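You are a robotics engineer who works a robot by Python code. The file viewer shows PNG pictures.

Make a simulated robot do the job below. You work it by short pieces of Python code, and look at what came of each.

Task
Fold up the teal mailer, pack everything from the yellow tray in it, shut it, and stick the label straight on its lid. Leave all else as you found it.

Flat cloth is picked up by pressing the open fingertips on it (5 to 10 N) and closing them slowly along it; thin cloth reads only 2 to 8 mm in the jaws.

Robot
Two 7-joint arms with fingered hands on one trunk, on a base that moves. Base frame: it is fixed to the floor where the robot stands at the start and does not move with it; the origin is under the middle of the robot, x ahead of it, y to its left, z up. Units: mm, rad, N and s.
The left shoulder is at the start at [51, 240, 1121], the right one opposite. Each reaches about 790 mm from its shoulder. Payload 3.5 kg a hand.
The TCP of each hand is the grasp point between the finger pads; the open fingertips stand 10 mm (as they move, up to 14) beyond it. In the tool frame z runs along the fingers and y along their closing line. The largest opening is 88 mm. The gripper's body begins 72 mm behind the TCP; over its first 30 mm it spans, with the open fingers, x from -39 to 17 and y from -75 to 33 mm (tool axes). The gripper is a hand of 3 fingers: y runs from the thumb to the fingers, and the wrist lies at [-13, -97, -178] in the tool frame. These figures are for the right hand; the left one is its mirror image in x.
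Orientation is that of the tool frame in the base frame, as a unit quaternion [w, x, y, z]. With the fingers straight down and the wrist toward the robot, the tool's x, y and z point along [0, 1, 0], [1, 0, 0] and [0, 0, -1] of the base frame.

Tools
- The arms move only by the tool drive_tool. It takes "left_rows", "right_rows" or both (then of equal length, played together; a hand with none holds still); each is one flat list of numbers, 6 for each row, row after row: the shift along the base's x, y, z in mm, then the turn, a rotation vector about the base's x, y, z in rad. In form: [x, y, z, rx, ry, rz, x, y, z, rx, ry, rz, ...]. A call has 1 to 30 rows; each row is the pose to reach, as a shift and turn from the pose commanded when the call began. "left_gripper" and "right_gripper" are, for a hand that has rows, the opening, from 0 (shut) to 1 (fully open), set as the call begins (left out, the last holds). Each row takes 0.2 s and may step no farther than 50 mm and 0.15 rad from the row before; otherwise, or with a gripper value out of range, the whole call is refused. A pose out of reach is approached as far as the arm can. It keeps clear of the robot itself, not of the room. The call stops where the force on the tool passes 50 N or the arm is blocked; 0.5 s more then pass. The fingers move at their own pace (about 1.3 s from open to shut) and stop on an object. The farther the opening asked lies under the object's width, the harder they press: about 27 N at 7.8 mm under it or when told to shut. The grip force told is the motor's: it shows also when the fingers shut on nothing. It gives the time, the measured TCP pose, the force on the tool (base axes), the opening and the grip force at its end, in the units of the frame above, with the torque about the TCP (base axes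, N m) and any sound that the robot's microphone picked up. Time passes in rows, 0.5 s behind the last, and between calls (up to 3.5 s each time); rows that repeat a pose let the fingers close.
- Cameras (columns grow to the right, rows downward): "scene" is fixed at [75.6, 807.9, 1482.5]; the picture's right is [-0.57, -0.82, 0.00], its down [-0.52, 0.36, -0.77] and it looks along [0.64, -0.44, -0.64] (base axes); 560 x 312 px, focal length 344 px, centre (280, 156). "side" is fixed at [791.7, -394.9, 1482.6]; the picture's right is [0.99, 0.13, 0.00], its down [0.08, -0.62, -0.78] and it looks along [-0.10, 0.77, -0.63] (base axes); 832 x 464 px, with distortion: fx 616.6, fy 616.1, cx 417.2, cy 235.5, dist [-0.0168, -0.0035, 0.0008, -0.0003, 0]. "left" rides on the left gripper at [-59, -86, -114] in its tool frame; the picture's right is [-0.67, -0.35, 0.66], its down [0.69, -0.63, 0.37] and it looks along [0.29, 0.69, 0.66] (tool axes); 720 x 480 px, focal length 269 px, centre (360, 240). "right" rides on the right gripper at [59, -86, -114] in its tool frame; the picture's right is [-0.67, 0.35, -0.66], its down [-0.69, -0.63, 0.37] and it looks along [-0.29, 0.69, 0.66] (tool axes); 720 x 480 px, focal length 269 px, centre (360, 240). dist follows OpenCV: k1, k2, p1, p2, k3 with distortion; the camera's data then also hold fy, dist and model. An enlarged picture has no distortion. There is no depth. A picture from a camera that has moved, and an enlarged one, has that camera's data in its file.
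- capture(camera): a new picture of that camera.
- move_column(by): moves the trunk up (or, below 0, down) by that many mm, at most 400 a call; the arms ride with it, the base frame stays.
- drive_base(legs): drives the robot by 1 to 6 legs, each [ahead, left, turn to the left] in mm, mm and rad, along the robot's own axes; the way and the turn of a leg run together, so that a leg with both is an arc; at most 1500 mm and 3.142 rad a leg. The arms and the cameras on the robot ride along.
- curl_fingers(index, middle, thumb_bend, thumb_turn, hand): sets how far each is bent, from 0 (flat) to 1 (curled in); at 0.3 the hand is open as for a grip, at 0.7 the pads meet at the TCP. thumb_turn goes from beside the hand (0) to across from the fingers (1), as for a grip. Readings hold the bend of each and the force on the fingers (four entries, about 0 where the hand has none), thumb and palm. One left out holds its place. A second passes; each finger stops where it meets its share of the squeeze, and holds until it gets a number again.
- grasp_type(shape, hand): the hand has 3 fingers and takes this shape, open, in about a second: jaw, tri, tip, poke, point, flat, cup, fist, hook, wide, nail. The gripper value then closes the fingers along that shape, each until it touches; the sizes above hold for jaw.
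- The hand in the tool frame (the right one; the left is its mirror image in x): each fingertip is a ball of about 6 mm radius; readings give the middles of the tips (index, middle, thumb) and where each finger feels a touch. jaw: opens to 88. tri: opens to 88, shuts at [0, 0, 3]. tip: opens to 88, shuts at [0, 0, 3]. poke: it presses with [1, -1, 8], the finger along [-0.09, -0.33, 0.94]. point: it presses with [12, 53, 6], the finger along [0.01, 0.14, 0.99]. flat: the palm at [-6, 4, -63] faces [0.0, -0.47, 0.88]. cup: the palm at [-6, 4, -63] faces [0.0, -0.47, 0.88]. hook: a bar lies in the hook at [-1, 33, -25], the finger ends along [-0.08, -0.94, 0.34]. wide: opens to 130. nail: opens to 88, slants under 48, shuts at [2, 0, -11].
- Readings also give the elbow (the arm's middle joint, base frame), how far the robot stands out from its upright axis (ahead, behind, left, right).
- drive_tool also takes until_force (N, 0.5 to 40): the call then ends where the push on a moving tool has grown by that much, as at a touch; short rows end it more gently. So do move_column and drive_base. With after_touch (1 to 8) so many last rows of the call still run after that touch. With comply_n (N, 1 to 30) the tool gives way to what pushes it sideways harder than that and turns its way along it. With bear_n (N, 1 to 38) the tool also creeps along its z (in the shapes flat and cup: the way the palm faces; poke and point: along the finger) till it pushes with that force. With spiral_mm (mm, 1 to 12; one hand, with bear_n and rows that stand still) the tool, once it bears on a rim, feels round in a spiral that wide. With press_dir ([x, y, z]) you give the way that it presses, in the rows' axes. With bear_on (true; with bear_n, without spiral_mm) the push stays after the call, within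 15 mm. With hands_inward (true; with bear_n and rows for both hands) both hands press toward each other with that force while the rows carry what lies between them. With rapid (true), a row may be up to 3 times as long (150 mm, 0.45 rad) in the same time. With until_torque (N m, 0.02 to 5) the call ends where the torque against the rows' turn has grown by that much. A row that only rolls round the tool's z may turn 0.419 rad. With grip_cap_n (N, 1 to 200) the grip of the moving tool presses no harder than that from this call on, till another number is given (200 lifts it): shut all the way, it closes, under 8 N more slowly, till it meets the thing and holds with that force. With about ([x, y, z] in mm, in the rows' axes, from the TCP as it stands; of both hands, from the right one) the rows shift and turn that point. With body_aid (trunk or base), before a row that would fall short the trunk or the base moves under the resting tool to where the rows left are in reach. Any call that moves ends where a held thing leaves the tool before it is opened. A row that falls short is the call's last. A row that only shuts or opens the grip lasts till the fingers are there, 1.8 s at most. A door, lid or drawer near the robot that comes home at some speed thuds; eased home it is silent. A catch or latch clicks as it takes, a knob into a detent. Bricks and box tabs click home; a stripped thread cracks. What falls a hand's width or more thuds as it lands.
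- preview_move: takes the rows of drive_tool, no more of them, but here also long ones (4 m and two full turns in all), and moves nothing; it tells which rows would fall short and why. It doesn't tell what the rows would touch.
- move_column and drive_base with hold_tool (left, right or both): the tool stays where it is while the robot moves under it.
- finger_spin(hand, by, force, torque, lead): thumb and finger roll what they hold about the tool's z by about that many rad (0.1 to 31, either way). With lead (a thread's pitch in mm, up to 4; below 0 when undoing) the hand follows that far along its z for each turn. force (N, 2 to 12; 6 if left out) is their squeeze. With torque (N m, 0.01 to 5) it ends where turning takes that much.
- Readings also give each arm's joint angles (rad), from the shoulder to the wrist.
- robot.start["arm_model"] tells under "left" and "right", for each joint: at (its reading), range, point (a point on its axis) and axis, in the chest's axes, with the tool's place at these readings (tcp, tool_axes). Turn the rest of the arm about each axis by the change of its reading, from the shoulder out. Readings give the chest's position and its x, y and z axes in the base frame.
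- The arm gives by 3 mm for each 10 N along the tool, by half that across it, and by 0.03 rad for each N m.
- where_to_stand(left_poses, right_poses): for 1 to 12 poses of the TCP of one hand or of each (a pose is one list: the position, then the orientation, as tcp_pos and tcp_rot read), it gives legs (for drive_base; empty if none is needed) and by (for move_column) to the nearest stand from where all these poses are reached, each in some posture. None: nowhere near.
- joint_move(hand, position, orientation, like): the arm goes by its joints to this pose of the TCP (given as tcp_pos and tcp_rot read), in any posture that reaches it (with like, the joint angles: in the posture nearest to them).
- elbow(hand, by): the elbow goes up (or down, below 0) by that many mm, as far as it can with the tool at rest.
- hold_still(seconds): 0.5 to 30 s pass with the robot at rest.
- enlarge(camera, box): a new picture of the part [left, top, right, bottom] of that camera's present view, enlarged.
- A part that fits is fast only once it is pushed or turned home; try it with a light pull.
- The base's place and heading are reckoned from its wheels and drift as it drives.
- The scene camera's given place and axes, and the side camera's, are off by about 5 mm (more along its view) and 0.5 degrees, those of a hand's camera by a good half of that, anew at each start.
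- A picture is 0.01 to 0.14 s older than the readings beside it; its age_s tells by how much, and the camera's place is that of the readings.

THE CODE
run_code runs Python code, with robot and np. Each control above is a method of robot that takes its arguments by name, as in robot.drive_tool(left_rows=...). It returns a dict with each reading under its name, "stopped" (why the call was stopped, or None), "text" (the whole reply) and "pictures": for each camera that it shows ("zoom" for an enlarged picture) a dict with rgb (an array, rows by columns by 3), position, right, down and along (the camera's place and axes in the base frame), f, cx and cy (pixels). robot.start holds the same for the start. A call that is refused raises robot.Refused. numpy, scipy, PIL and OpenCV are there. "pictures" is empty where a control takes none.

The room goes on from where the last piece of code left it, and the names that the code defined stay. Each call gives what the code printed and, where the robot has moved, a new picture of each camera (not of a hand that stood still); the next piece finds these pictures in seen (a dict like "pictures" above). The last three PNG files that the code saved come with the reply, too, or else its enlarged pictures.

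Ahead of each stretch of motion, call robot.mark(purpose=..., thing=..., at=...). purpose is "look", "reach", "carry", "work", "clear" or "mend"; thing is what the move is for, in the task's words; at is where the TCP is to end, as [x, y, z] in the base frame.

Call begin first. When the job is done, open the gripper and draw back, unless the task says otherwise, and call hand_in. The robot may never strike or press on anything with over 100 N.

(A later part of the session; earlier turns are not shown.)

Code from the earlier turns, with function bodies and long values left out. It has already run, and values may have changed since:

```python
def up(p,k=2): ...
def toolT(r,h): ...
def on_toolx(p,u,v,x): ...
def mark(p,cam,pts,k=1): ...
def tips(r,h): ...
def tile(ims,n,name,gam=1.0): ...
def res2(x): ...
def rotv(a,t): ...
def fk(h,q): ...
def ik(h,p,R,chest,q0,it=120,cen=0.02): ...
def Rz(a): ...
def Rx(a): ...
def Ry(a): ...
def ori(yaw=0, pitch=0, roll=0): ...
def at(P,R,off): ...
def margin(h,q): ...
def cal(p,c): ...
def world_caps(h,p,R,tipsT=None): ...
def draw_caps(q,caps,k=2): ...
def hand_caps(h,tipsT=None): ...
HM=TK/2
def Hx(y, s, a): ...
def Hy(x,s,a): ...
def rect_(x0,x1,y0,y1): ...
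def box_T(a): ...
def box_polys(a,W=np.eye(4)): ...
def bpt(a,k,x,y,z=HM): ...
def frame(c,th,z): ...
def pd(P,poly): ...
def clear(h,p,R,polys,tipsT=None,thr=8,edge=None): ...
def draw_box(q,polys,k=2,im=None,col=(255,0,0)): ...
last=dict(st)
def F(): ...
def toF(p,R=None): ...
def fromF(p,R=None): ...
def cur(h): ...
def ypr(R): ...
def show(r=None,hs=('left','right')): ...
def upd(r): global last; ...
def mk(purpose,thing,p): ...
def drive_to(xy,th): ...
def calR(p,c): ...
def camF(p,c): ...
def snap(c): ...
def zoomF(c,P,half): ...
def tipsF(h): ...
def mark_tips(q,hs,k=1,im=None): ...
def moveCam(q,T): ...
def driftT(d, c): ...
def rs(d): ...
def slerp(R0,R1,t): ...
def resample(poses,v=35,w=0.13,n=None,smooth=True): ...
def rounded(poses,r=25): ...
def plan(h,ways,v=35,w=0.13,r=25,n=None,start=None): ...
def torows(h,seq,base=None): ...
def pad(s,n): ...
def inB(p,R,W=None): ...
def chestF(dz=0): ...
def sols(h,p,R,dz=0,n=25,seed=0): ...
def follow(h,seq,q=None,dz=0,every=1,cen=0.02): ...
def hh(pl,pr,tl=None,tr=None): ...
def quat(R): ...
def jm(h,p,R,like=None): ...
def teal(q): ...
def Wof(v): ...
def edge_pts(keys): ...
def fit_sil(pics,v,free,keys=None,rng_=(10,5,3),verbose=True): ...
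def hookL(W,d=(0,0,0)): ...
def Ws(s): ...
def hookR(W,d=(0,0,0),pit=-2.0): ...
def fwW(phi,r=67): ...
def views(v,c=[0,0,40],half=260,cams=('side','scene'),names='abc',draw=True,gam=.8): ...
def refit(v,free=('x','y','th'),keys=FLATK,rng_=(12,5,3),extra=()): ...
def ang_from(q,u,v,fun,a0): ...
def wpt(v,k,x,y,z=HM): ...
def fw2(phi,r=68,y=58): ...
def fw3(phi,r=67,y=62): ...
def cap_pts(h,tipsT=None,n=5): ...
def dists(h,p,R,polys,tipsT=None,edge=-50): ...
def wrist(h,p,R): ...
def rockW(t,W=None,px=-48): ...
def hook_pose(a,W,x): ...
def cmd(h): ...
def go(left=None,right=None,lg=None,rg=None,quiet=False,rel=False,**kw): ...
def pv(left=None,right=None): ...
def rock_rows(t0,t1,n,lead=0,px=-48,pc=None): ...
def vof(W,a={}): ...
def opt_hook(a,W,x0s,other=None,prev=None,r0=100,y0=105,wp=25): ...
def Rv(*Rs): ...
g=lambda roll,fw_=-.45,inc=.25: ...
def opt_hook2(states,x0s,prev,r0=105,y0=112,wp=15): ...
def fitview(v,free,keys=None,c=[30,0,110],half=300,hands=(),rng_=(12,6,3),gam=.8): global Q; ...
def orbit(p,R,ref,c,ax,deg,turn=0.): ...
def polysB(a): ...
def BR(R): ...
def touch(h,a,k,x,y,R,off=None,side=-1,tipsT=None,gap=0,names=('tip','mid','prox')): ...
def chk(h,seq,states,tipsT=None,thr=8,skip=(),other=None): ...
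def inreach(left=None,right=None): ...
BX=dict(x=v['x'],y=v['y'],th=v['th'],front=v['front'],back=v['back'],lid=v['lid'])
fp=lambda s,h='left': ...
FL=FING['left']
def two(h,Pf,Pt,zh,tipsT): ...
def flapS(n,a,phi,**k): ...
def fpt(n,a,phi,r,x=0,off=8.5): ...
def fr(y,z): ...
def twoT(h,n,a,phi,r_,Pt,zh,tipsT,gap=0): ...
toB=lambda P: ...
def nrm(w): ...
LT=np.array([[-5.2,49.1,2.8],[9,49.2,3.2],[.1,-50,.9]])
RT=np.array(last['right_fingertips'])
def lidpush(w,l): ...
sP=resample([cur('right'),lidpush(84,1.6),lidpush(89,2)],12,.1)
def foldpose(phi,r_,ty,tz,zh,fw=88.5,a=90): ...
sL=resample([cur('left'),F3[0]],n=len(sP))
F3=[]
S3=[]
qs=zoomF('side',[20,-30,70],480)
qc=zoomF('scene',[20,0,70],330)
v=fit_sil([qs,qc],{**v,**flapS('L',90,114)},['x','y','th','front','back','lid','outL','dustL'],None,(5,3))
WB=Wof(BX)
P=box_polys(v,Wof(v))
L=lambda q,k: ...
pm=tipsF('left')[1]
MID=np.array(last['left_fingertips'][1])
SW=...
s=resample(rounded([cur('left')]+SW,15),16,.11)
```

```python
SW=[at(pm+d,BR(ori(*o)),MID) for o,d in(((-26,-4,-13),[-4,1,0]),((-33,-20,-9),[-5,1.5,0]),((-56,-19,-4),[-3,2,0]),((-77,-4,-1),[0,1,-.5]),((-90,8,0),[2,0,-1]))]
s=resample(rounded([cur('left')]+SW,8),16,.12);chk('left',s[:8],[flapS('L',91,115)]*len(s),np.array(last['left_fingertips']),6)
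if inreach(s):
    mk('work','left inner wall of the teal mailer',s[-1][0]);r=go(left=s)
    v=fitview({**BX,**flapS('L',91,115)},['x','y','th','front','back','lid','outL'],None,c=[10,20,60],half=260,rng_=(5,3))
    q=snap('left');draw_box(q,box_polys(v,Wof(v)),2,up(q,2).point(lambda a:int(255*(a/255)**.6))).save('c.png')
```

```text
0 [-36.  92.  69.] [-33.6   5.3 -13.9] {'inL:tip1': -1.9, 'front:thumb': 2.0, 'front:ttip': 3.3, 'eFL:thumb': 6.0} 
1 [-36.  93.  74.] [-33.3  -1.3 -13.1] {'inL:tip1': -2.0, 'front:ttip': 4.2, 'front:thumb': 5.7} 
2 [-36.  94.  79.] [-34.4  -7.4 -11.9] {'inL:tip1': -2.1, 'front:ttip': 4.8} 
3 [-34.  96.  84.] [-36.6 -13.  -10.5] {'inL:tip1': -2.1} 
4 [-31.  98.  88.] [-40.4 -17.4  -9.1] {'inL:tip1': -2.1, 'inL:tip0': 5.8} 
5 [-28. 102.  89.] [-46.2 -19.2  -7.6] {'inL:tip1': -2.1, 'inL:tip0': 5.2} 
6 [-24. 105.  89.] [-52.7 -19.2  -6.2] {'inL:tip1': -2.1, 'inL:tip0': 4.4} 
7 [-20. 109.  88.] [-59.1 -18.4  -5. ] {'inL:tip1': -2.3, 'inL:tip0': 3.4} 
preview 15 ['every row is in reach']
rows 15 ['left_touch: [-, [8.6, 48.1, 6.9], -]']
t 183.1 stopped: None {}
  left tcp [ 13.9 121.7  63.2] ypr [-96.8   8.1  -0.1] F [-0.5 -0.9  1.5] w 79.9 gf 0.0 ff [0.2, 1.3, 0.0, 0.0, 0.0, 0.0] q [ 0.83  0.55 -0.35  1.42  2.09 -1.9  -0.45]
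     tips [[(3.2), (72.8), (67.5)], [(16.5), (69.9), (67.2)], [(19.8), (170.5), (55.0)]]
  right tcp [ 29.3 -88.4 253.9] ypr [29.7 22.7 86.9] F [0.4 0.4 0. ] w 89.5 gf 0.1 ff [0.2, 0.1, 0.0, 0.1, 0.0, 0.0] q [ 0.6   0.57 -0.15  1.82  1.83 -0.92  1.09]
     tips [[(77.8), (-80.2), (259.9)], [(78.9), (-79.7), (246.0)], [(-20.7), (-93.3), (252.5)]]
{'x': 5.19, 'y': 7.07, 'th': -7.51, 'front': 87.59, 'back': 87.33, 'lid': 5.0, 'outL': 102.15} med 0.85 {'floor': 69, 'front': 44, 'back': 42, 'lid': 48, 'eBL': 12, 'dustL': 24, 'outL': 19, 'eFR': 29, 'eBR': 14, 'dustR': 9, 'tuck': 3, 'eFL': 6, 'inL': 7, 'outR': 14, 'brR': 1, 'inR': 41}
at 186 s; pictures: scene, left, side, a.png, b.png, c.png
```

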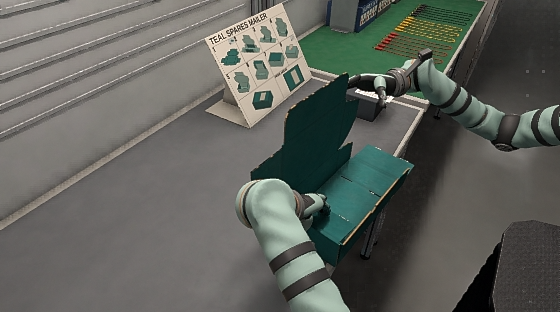

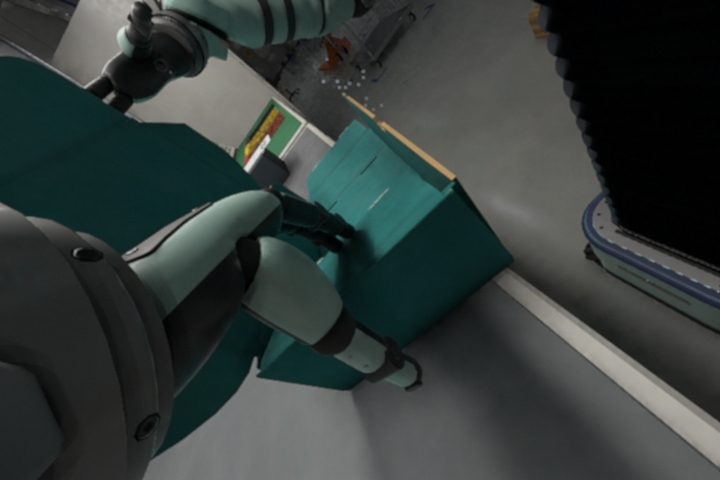

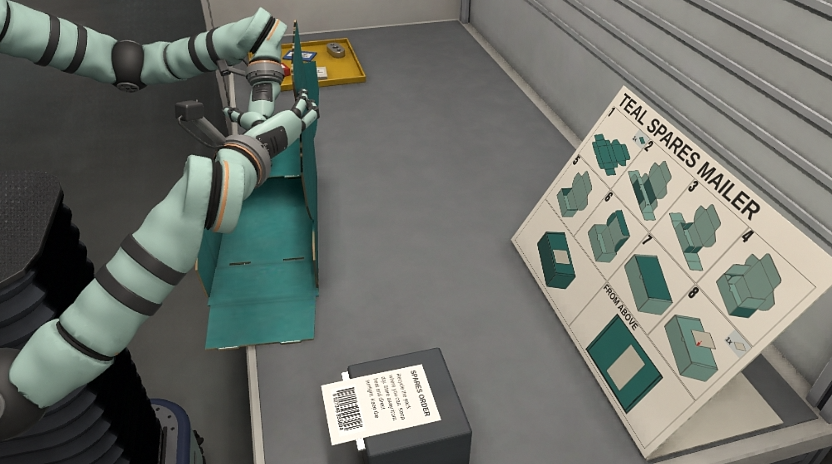

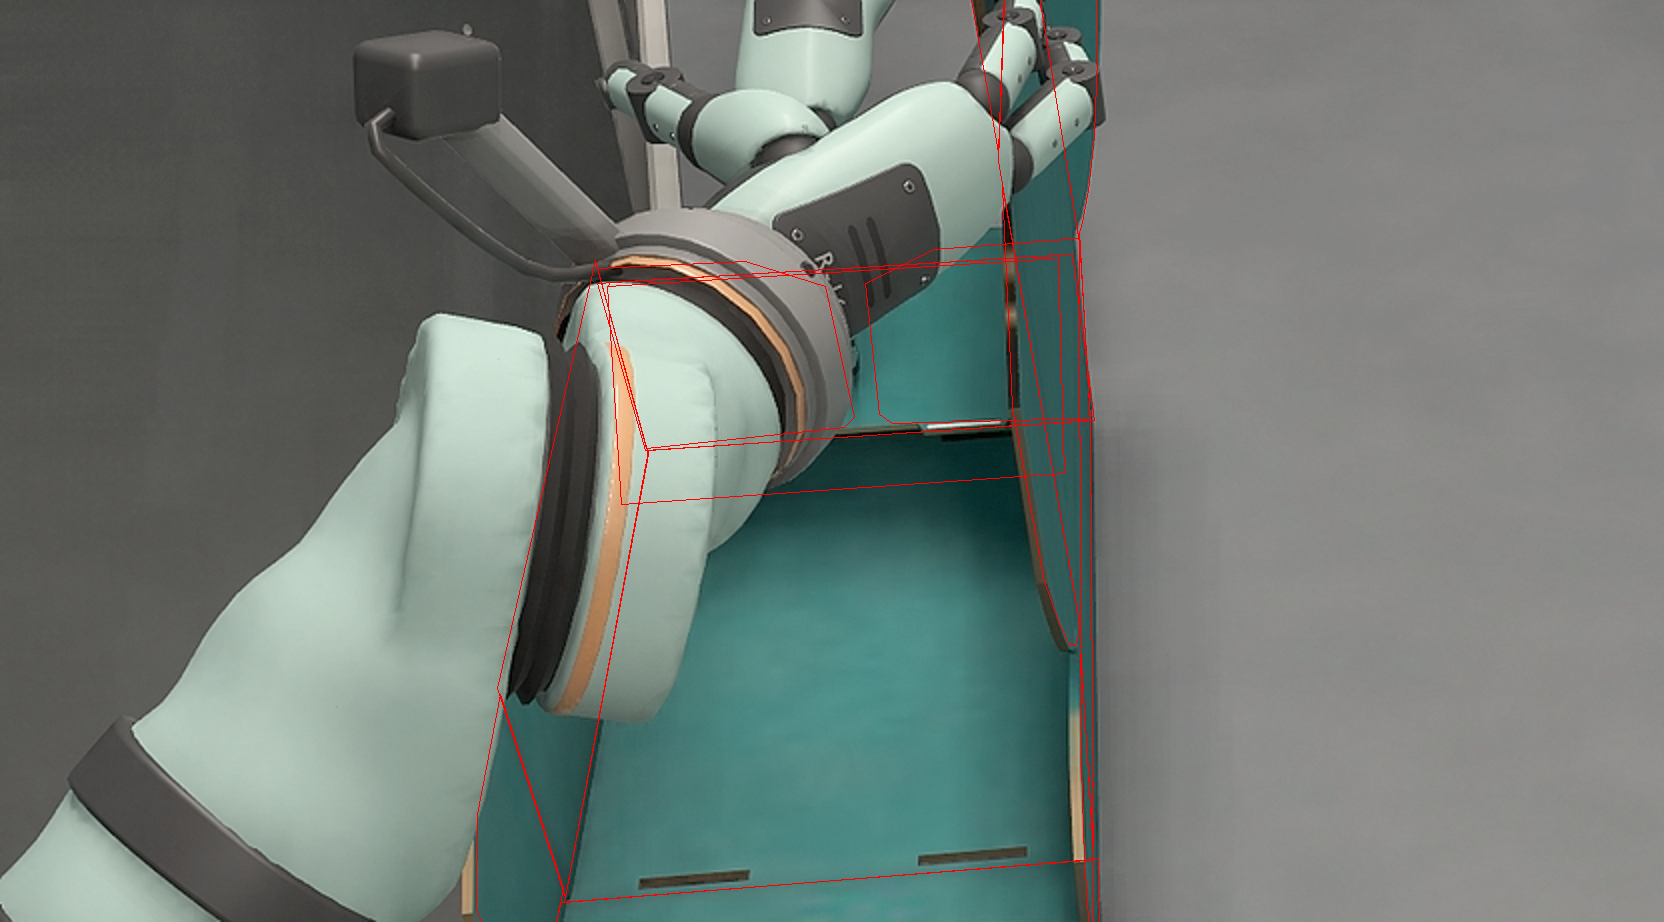

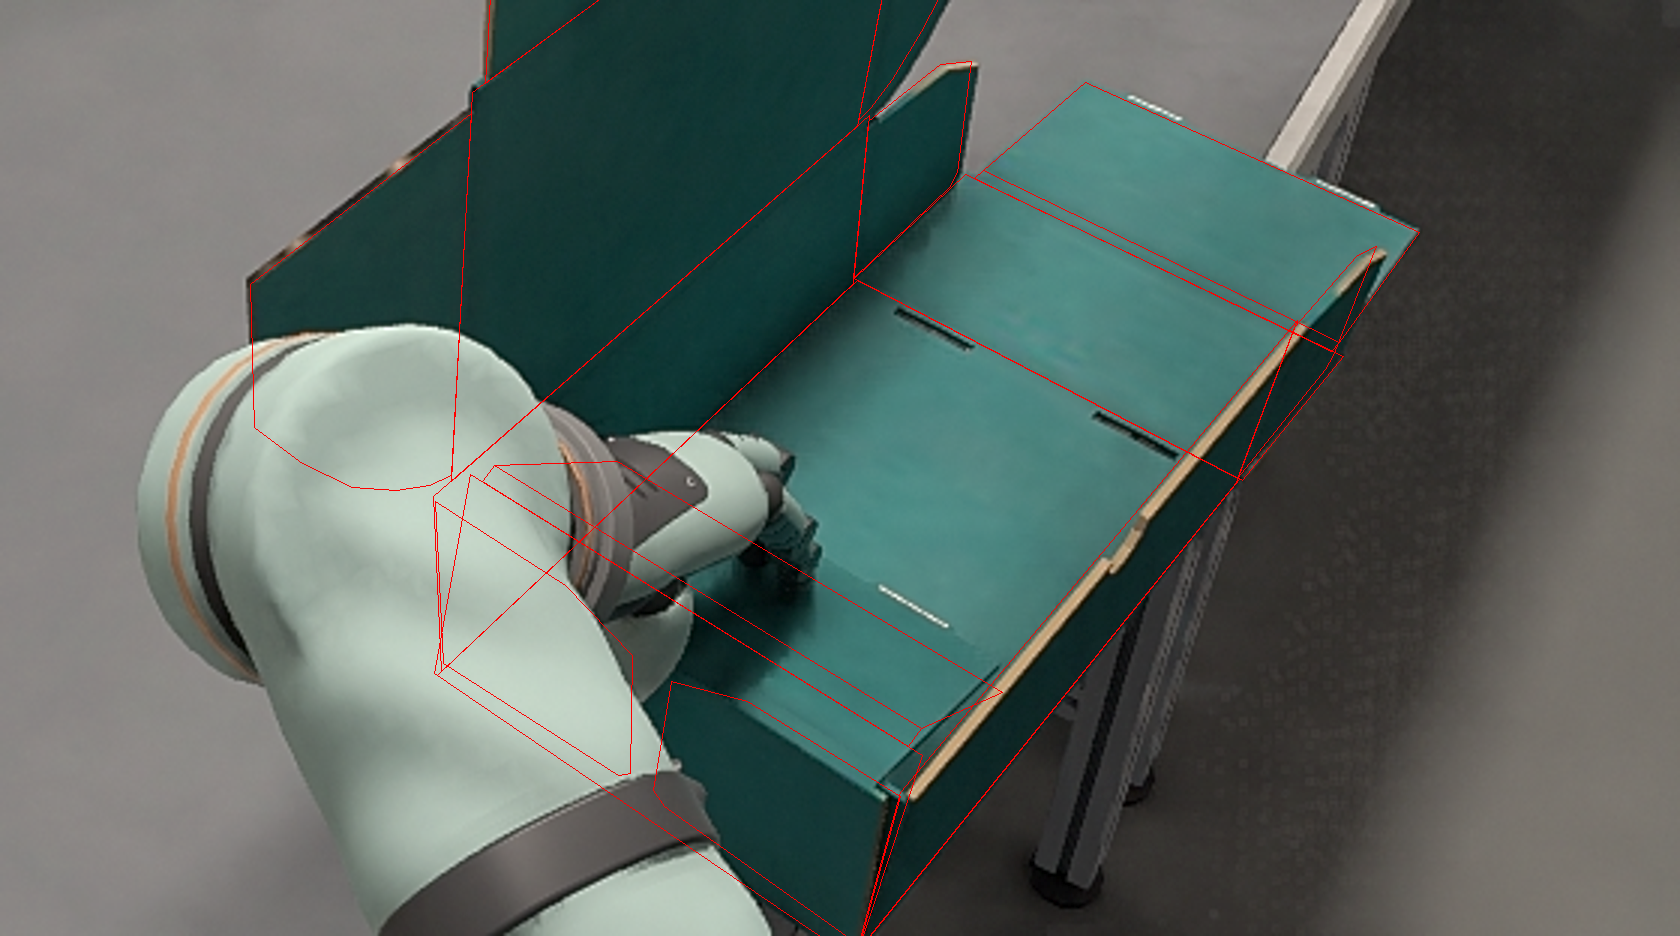

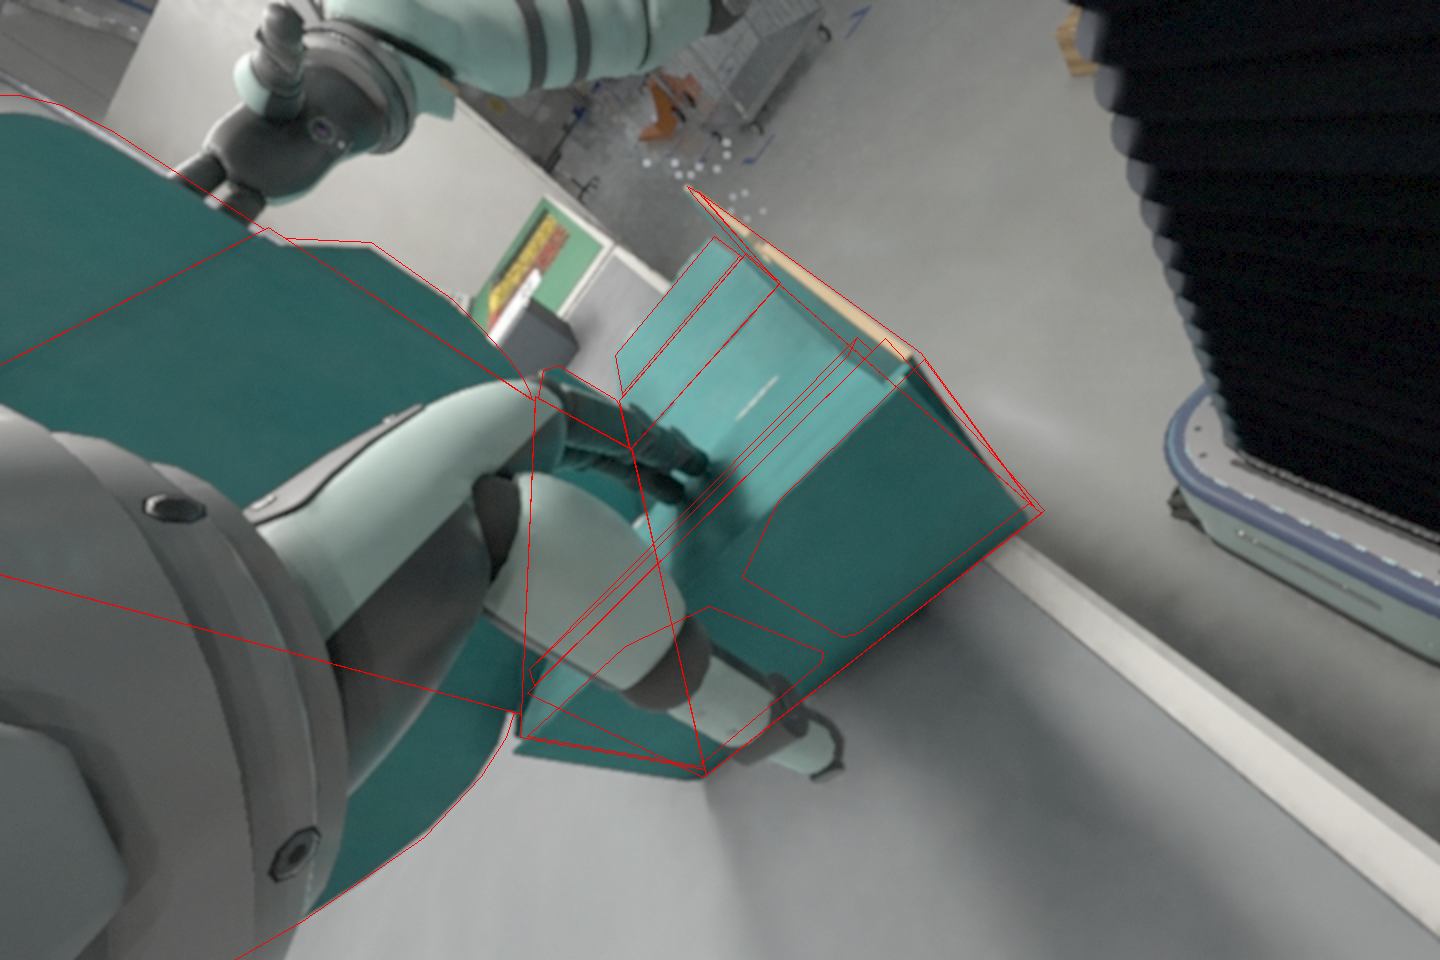

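```python
BX.update(x=5.2,y=6.8,th=-7.5,front=85.5,back=88,lid=4);WB=Wof(BX);WI=np.linalg.inv(WB)
c=toB(cur('left')[0]);print(c)
s=[inB([c[0],y,z],ori(-90,p_,0)) for y,z,p_ in((107,62,7),(103,57,6),(105,48,4),(111,41,2),(117,37,0),(117.5,36,0),(117.5,36,0),(117.5,36,0))]
if inreach(s):
    mk('work','left inner wall of the teal mailer',s[-1][0]);r=go(left=s,lg=0,grip_cap_n=15)
    print(r['text'])
    v=fitview({**BX,**flapS('L',90,180)},['x','y','th','front','back','lid'],None,c=[10,20,60],half=260,rng_=(8,5,3))
    q=snap('left');draw_box(q,box_polys(v,Wof(v)),2,up(q,2).point(lambda a:int(255*(a/255)**.6))).save('c.png')
```

```text
[ -6.3 115.   63.2]
preview 8 ['every row is in reach']
rows 8 ['left_mean force: [0.44, -0.92, 2.25]', 'left_touch: [-, [8.9, 39.4, 5.6], -]', 'right_mean force: [-0.05, 0.26, 0.03]']
t 191.5 stopped: None {}
  left tcp [ 13.8 122.9  36.5] ypr [-97.9   0.2  -0.4] F [ 0.7 -1.   1.8] w 59.9 gf 0.0 ff [0.4, 1.5, 0.0, 0.0, 0.1, 0.0] q [ 0.84  0.53 -0.42  1.4   1.99 -1.92 -0.45]
     tips [[(3.5), (79.2), (34.0)], [(16.6), (78.1), (33.6)], [(16.7), (149.2), (33.3)]]
  right tcp [ 29.2 -88.5 253.9] ypr [29.5 22.5 87. ] F [-0.4 -0.  -0.3] w 89.5 gf 0.1 ff [0.2, 0.1, 0.0, 0.0, 0.0, 0.0] q [ 0.6   0.57 -0.15  1.82  1.83 -0.92  1.09]
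     tips [[(77.7), (-80.3), (259.9)], [(78.7), (-79.7), (246.0)], [(-20.8), (-93.3), (252.5)]]
time_s: 191.5
left_tcp_pos: [402.9, 502.7, 896.0]
left_tcp_rot: [0.002, 0.992, 0.128, -0.003]
left_wrist_force: [1.0, -0.7, 1.8]
left_mean force: [0.44, -0.92, 2.25]
left_ft_torque: [-0.07, -0.02, 0.02]
left_gripper_width: 59.9
left_gripper_force: 0.0
left_shape: jaw
left_bend: [0.35, 0.37, 0.48, 1.0]
left_finger forces: [0.4, 1.5, 0.0, 0.0, 0.1, 0.0]
left_fingertips: [[-4.2, 44.7, 2.6], [8.9, 44.0, 3.0], [-0.7, -26.4, 3.1]]
left_touch: [-, [8.9, 39.4, 5.6], -]
left_joint angles: [0.841, 0.531, -0.422, 1.405, 1.986, -1.916, -0.447]
left_elbow: [109.3, 622.6, 1011.7]
right_tcp_pos: [498.2, 313.4, 1113.4]
right_tcp_rot: [-0.592, 0.358, 0.629, 0.353]
right_wrist_force: [-0.4, -0.2, -0.3]
right_mean force: [-0.05, 0.26, 0.03]
right_ft_torque: [0.0, 0.05, 0.02]
right_gripper_width: 89.5
right_gripper_force: 0.1
right_shape: wide
right_bend: [0.31, 0.3, 0.3, 0.97]
right_finger forces: [0.2, 0.1, 0.0, 0.0, 0.0, 0.0]
right_fingertips: [[5.1, 49.3, 1.9], [-8.8, 50.1, 3.0], [-0.3, -50.2, 1.3]]
right_joint angles: [0.597, 0.574, -0.154, 1.819, 1.831, -0.925, 1.087]
right_elbow: [322.3, -73.3, 975.8]
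left joints allow a turn about the tool's z of: [3.491, -2.793]
trunk travel left (down, up): [-261.0, 194.0]
robot x, y, heading: [-17.4, 196.1, 0.373]
stands out: [592.0, 264.0, 422.0, 453.0]
chest position: [-17.4, 200.2, 1184.6]
chest axes: [[0.9238, 0.3687, -0.1032], [-0.3706, 0.9288, 0.0004], [0.096, 0.0379, 0.9947]]
{'x': 4.93, 'y': 7.97, 'th': -7.52, 'front': 87.66, 'back': 87.35, 'lid': 4.76} med 0.85 {'floor': 63, 'back': 46, 'lid': 45, 'eBL': 12, 'dustL': 24, 'outL': 13, 'eFR': 30, 'eBR': 14, 'dustR': 14, 'outR': 23, 'front': 41, 'tuck': 3, 'eFL': 2, 'inL': 2, 'brR': 1, 'inR': 41}
at 194 s; pictures: scene, left, side, a.png, b.png, c.png
```

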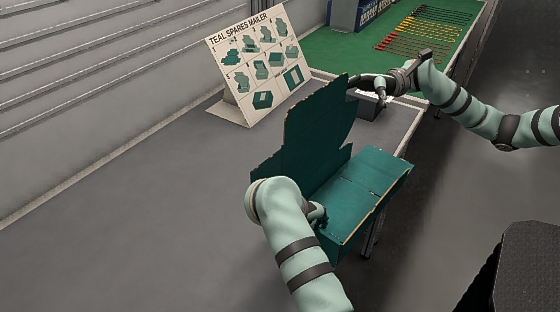

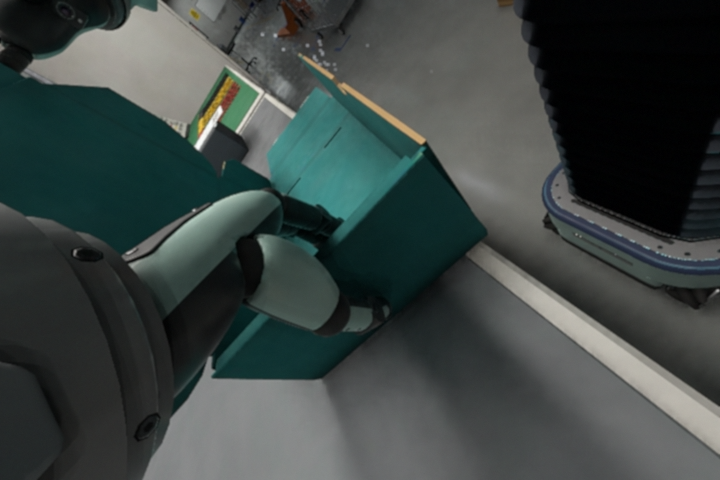

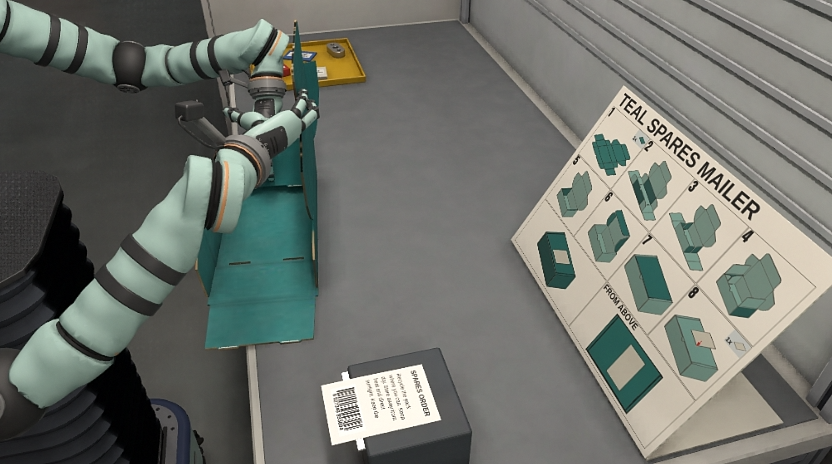

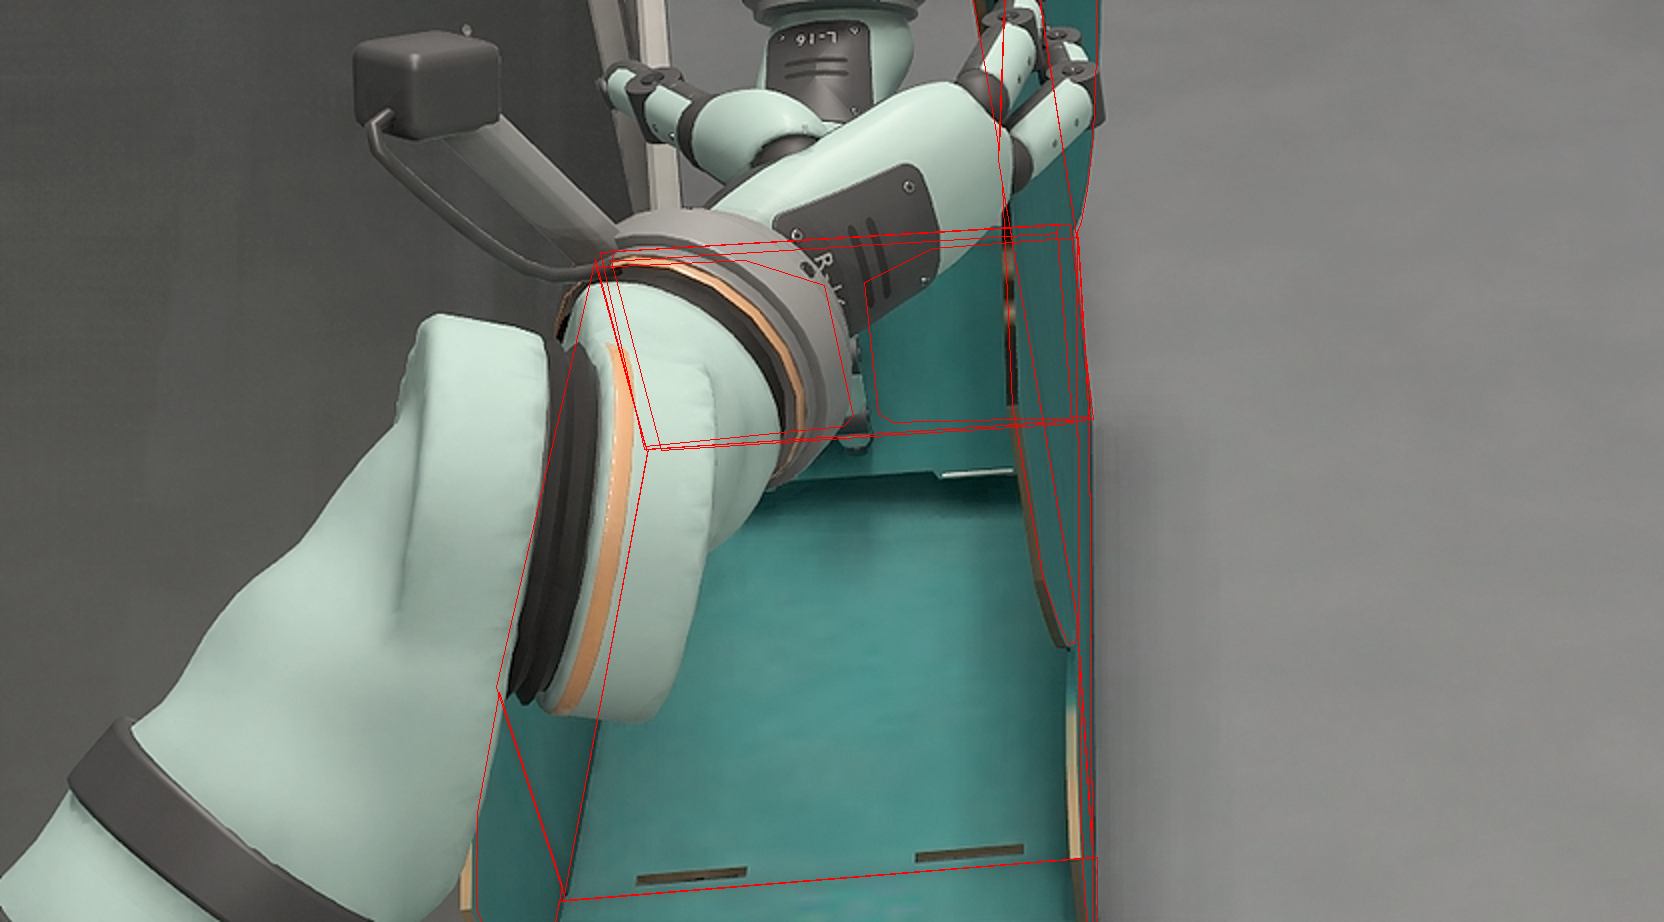

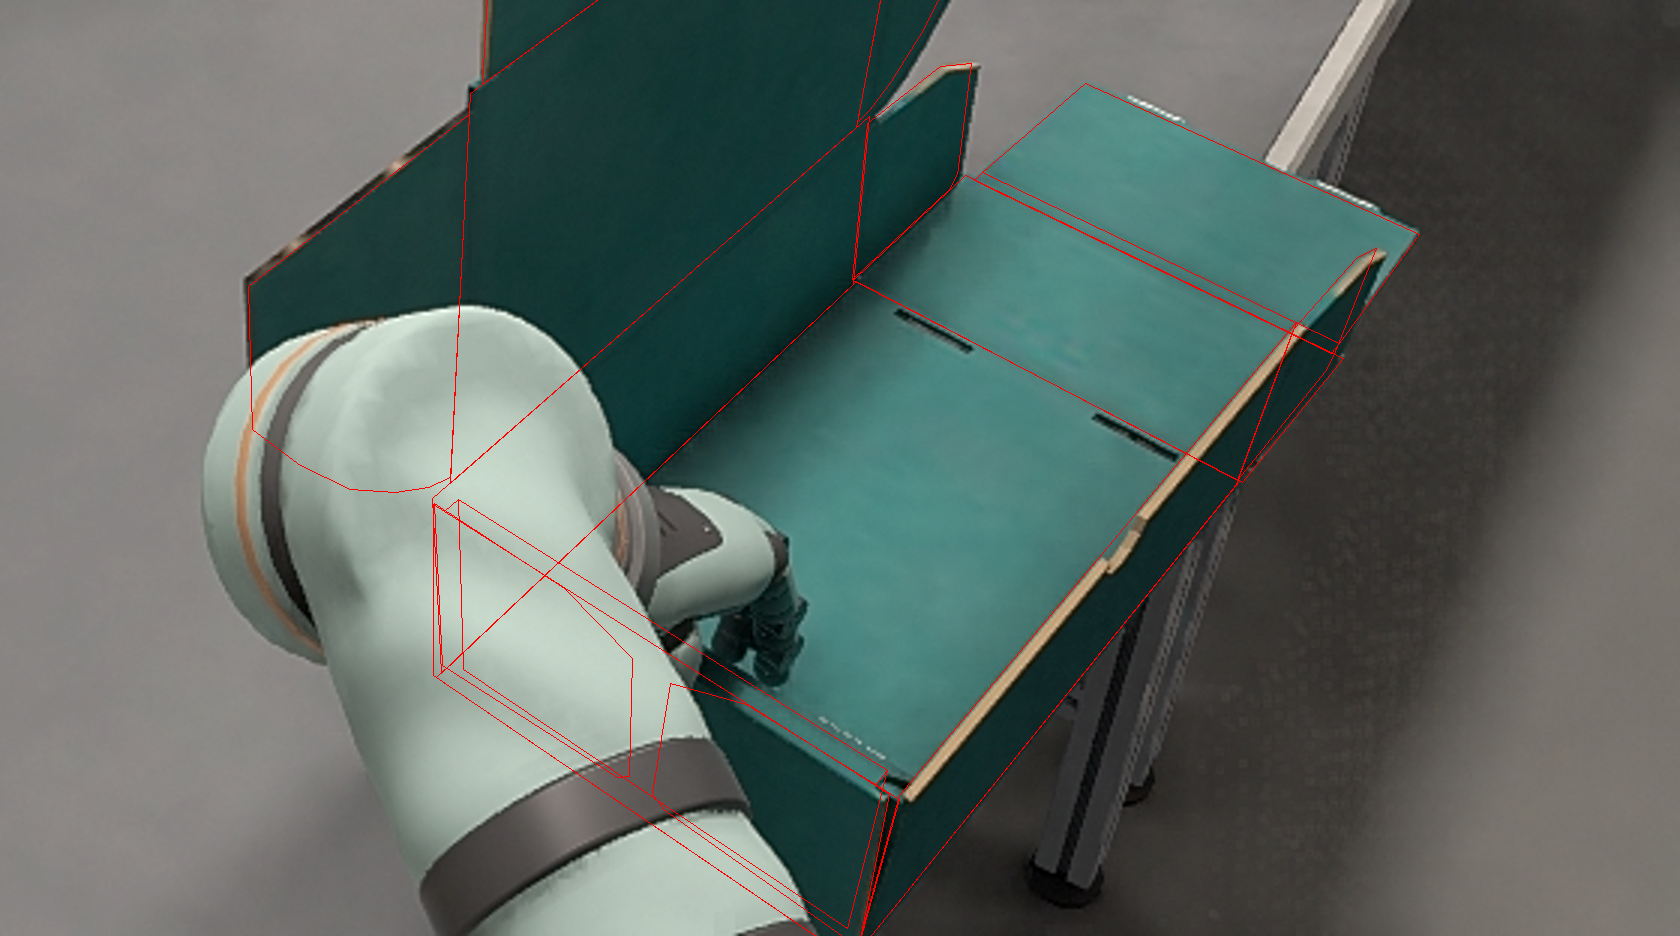

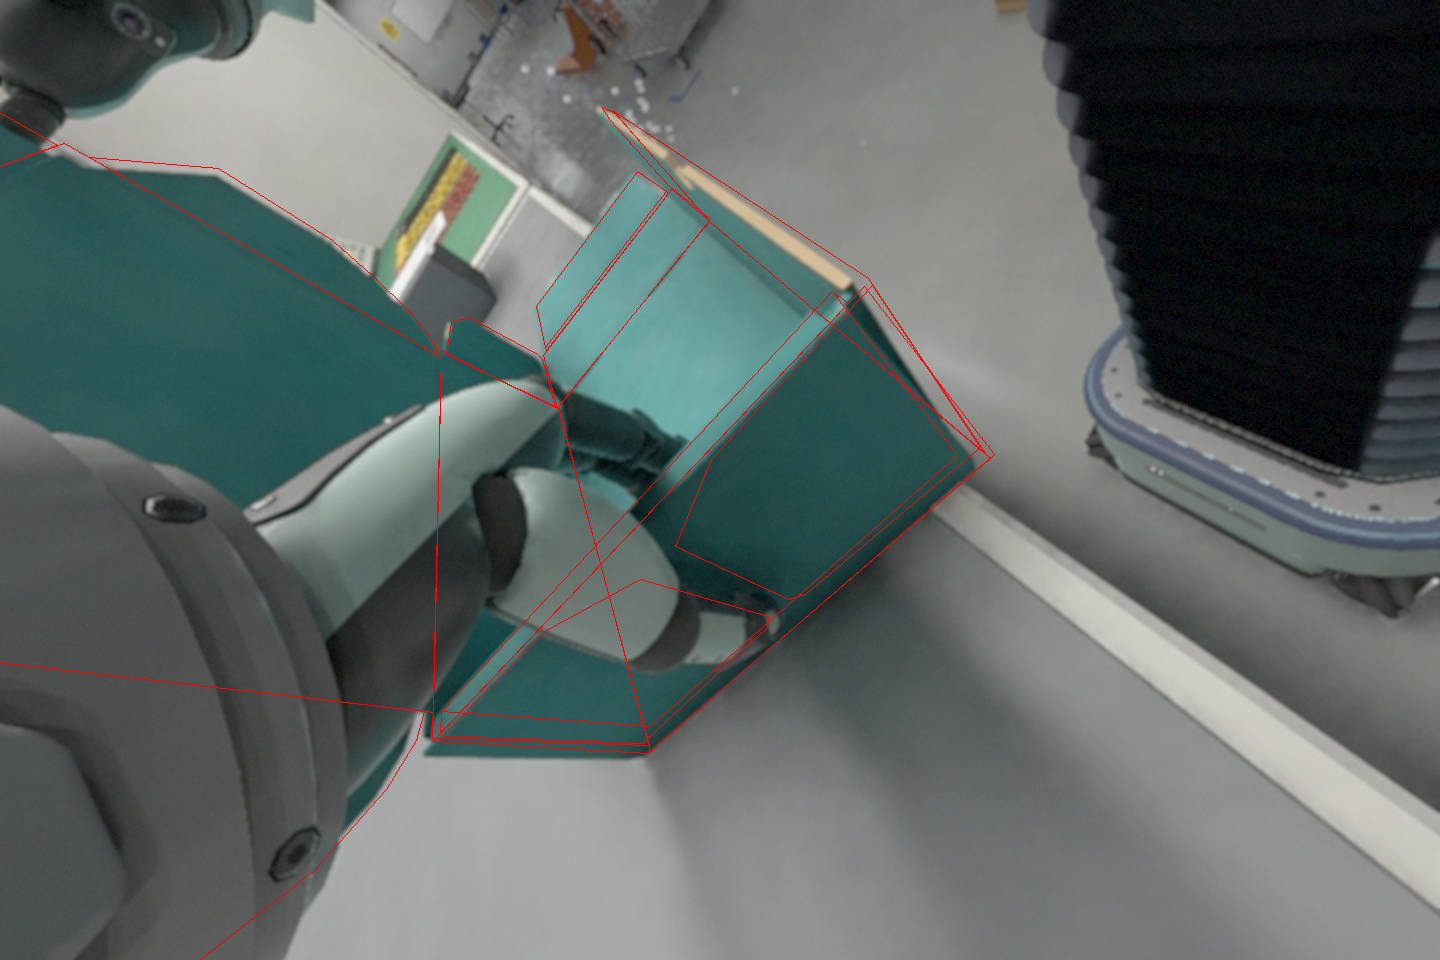

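```python
r=upd(robot.hold_still(seconds=0.5));show(r,('left',));print([l for l in r['text'].split('\n') if l.startswith('left_') or not l.startswith(('right','trunk','robot','stands','chest'))])
print([toB(t) for t in tipsF('left')])
```

```text
t 194.2 stopped: None {}
  left tcp [ 14.1 123.3  36.5] ypr [-97.9   0.2  -0.4] F [ 0.1 -0.6  1.8] w 44.5 gf 2.0 ff [0.4, 1.6, 0.0, 0.0, 0.9, 0.0] q [ 0.84  0.53 -0.42  1.4   1.99 -1.92 -0.45]
     tips [[(3.8), (79.6), (34.0)], [(16.9), (78.5), (33.6)], [(16.0), (136.5), (33.6)]]
['time_s: 194.2', 'left_tcp_pos: [403.0, 503.2, 896.0]', 'left_tcp_rot: [0.002, 0.992, 0.128, -0.003]', 'left_wrist_force: [0.3, -0.5, 1.8]', 'left_mean force: [0.29, -0.77, 2.08]', 'left_ft_torque: [-0.06, -0.01, -0.04]', 'left_gripper_width: 44.5', 'left_gripper_force: 2.0', 'left_shape: jaw', 'left_bend: [0.35, 0.37, 0.66, 1.0]', 'left_finger forces: [0.4, 1.6, 0.0, 0.0, 0.9, 0.0]', 'left_fingertips: [[-4.2, 44.7, 2.6], [8.9, 44.0, 3.0], [0.1, -13.3, 2.8]]', 'left_touch: [[-4.9, 39.8, 7.0], [8.8, 39.2, 6.2], [0.0, -7.1, 3.2]]', 'left_joint angles: [0.841, 0.531, -0.422, 1.401, 1.988, -1.916, -0.449]', 'left_elbow: [108.1, 623.5, 1013.3]']
[array([-10.9,  72. ,  34. ]), array([ 2.2, 72.6, 33.6]), array([ -6.2, 130. ,  33.6])]
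at 194 s; pictures: scene, left, side
```

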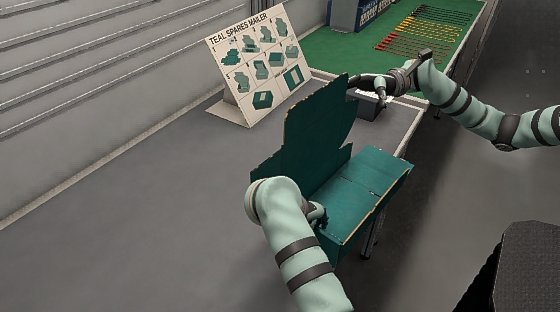

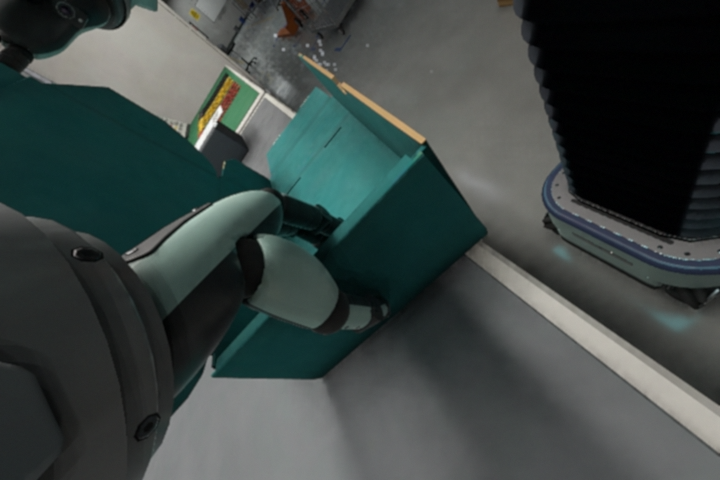

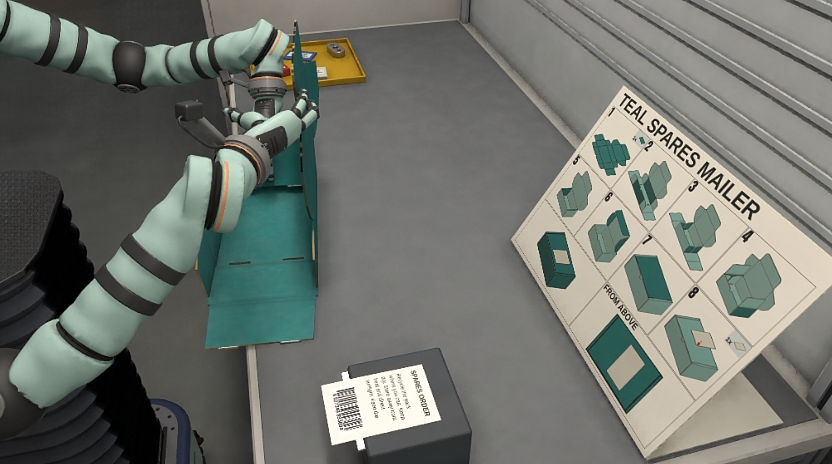

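```python
def brief(r,h='left'): print([l for l in r['text'].split('\n') if l.startswith((h+'_bend',h+'_touch',h+'_fingertips',h+'_mean',h+'_ft')) or not l.startswith(('left','right','trunk','robot','stands','chest','time'))])
r=upd(robot.curl_fingers(index=0.7,middle=0.7,hand='left'));show(r,('left',));brief(r)
print([toB(t) for t in tipsF('left')])
```

```text
t 195.2 stopped: None {}
  left tcp [ 13.7 123.3  35.6] ypr [-97.7   0.1  -0.4] F [ 0.3 -0.3 -0.3] w 27.8 gf 2.3 ff [2.3, 0.0, 0.0, 0.0, 2.7, 0.0] q [ 0.84  0.53 -0.42  1.4   1.98 -1.92 -0.45]
     tips [[(0.7), (97.1), (29.4)], [(18.9), (91.7), (32.4)], [(15.6), (137.4), (33.1)]]
['left_mean force: [0.38, -0.33, 0.34]', 'left_ft_torque: [-0.01, 0.02, 0.02]', 'left_bend: [0.49, 0.48, 0.63, 1.0]', 'left_fingertips: [[-9.3, 27.7, 6.3], [9.4, 30.6, 3.2], [0.0, -14.3, 2.5]]', 'left_touch: [[-10.1, 22.6, 7.1], -, [-0.1, -8.7, 2.3]]']
[array([-16.2,  88.9,  29.4]), array([ 2.5, 86. , 32.4]), array([ -6.7, 130.9,  33.1])]
at 195 s; pictures: scene, left, side
```

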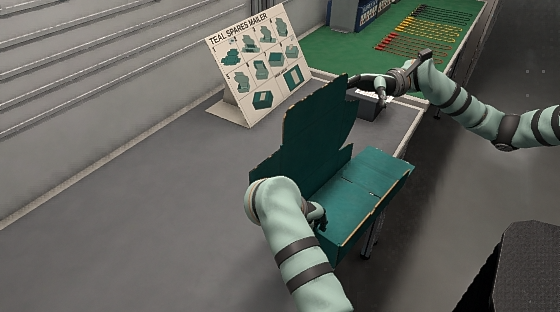

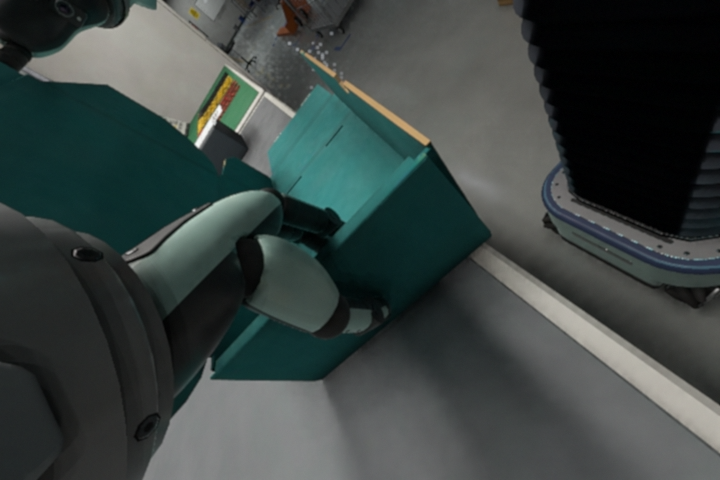

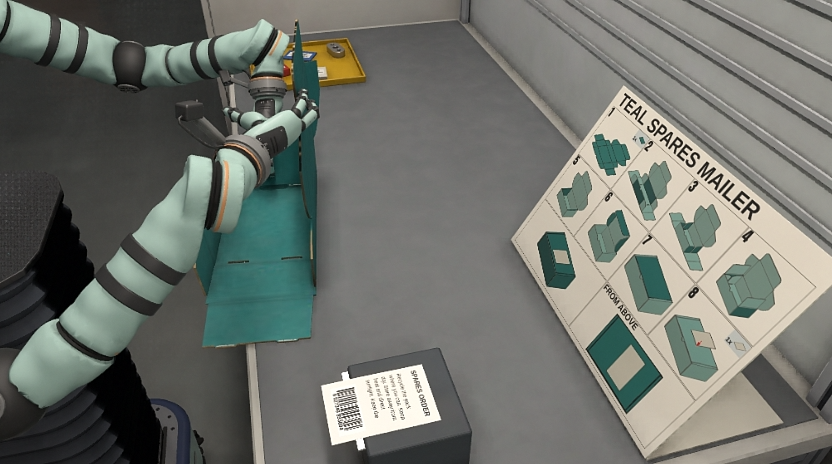

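```python
r=upd(robot.hold_still(seconds=1.5));show(r,('left',));brief(r)
print([toB(t) for t in tipsF('left')])
v=fitview({**BX,**flapS('L',90,175),'th':-9,'x':4,'y':9},['x','y','th','front','back','lid'],None,c=[10,0,60],half=330,rng_=(10,5,3))
```

```text
t 196.7 stopped: None {}
  left tcp [ 13.7 123.4  35.6] ypr [-97.7   0.1  -0.4] F [ 0.2 -0.2  0.4] w 27.8 gf 2.5 ff [2.2, 0.0, 0.1, 0.1, 2.7, 0.0] q [ 0.84  0.53 -0.42  1.4   1.98 -1.92 -0.45]
     tips [[(0.7), (97.2), (29.4)], [(18.8), (91.8), (32.4)], [(15.6), (137.6), (33.1)]]
['left_mean force: [0.29, 0.16, 0.06]', 'left_ft_torque: [0.02, 0.0, 0.02]', 'left_bend: [0.49, 0.48, 0.63, 1.0]', 'left_fingertips: [[-9.3, 27.7, 6.3], [9.4, 30.6, 3.2], [0.0, -14.3, 2.5]]', 'left_touch: [[-10.3, 23.3, 6.7], -, [0.2, -9.4, 2.0]]']
[array([-16.3,  89.1,  29.4]), array([ 2.4, 86.1, 32.4]), array([ -6.8, 131. ,  33.1])]
{'x': 4.07, 'y': 10.39, 'th': -8.1, 'front': 88.86, 'back': 87.1, 'lid': 4.75} med 0.86 {'floor': 66, 'front': 41, 'back': 45, 'lid': 46, 'tuck': 13, 'eBL': 15, 'dustL': 32, 'outL': 16, 'inL': 5, 'eFR': 35, 'eBR': 13, 'dustR': 14, 'outR': 27, 'inR': 42, 'eFL': 3, 'brR': 1}
at 197 s; pictures: scene, side, a.png, b.png
```

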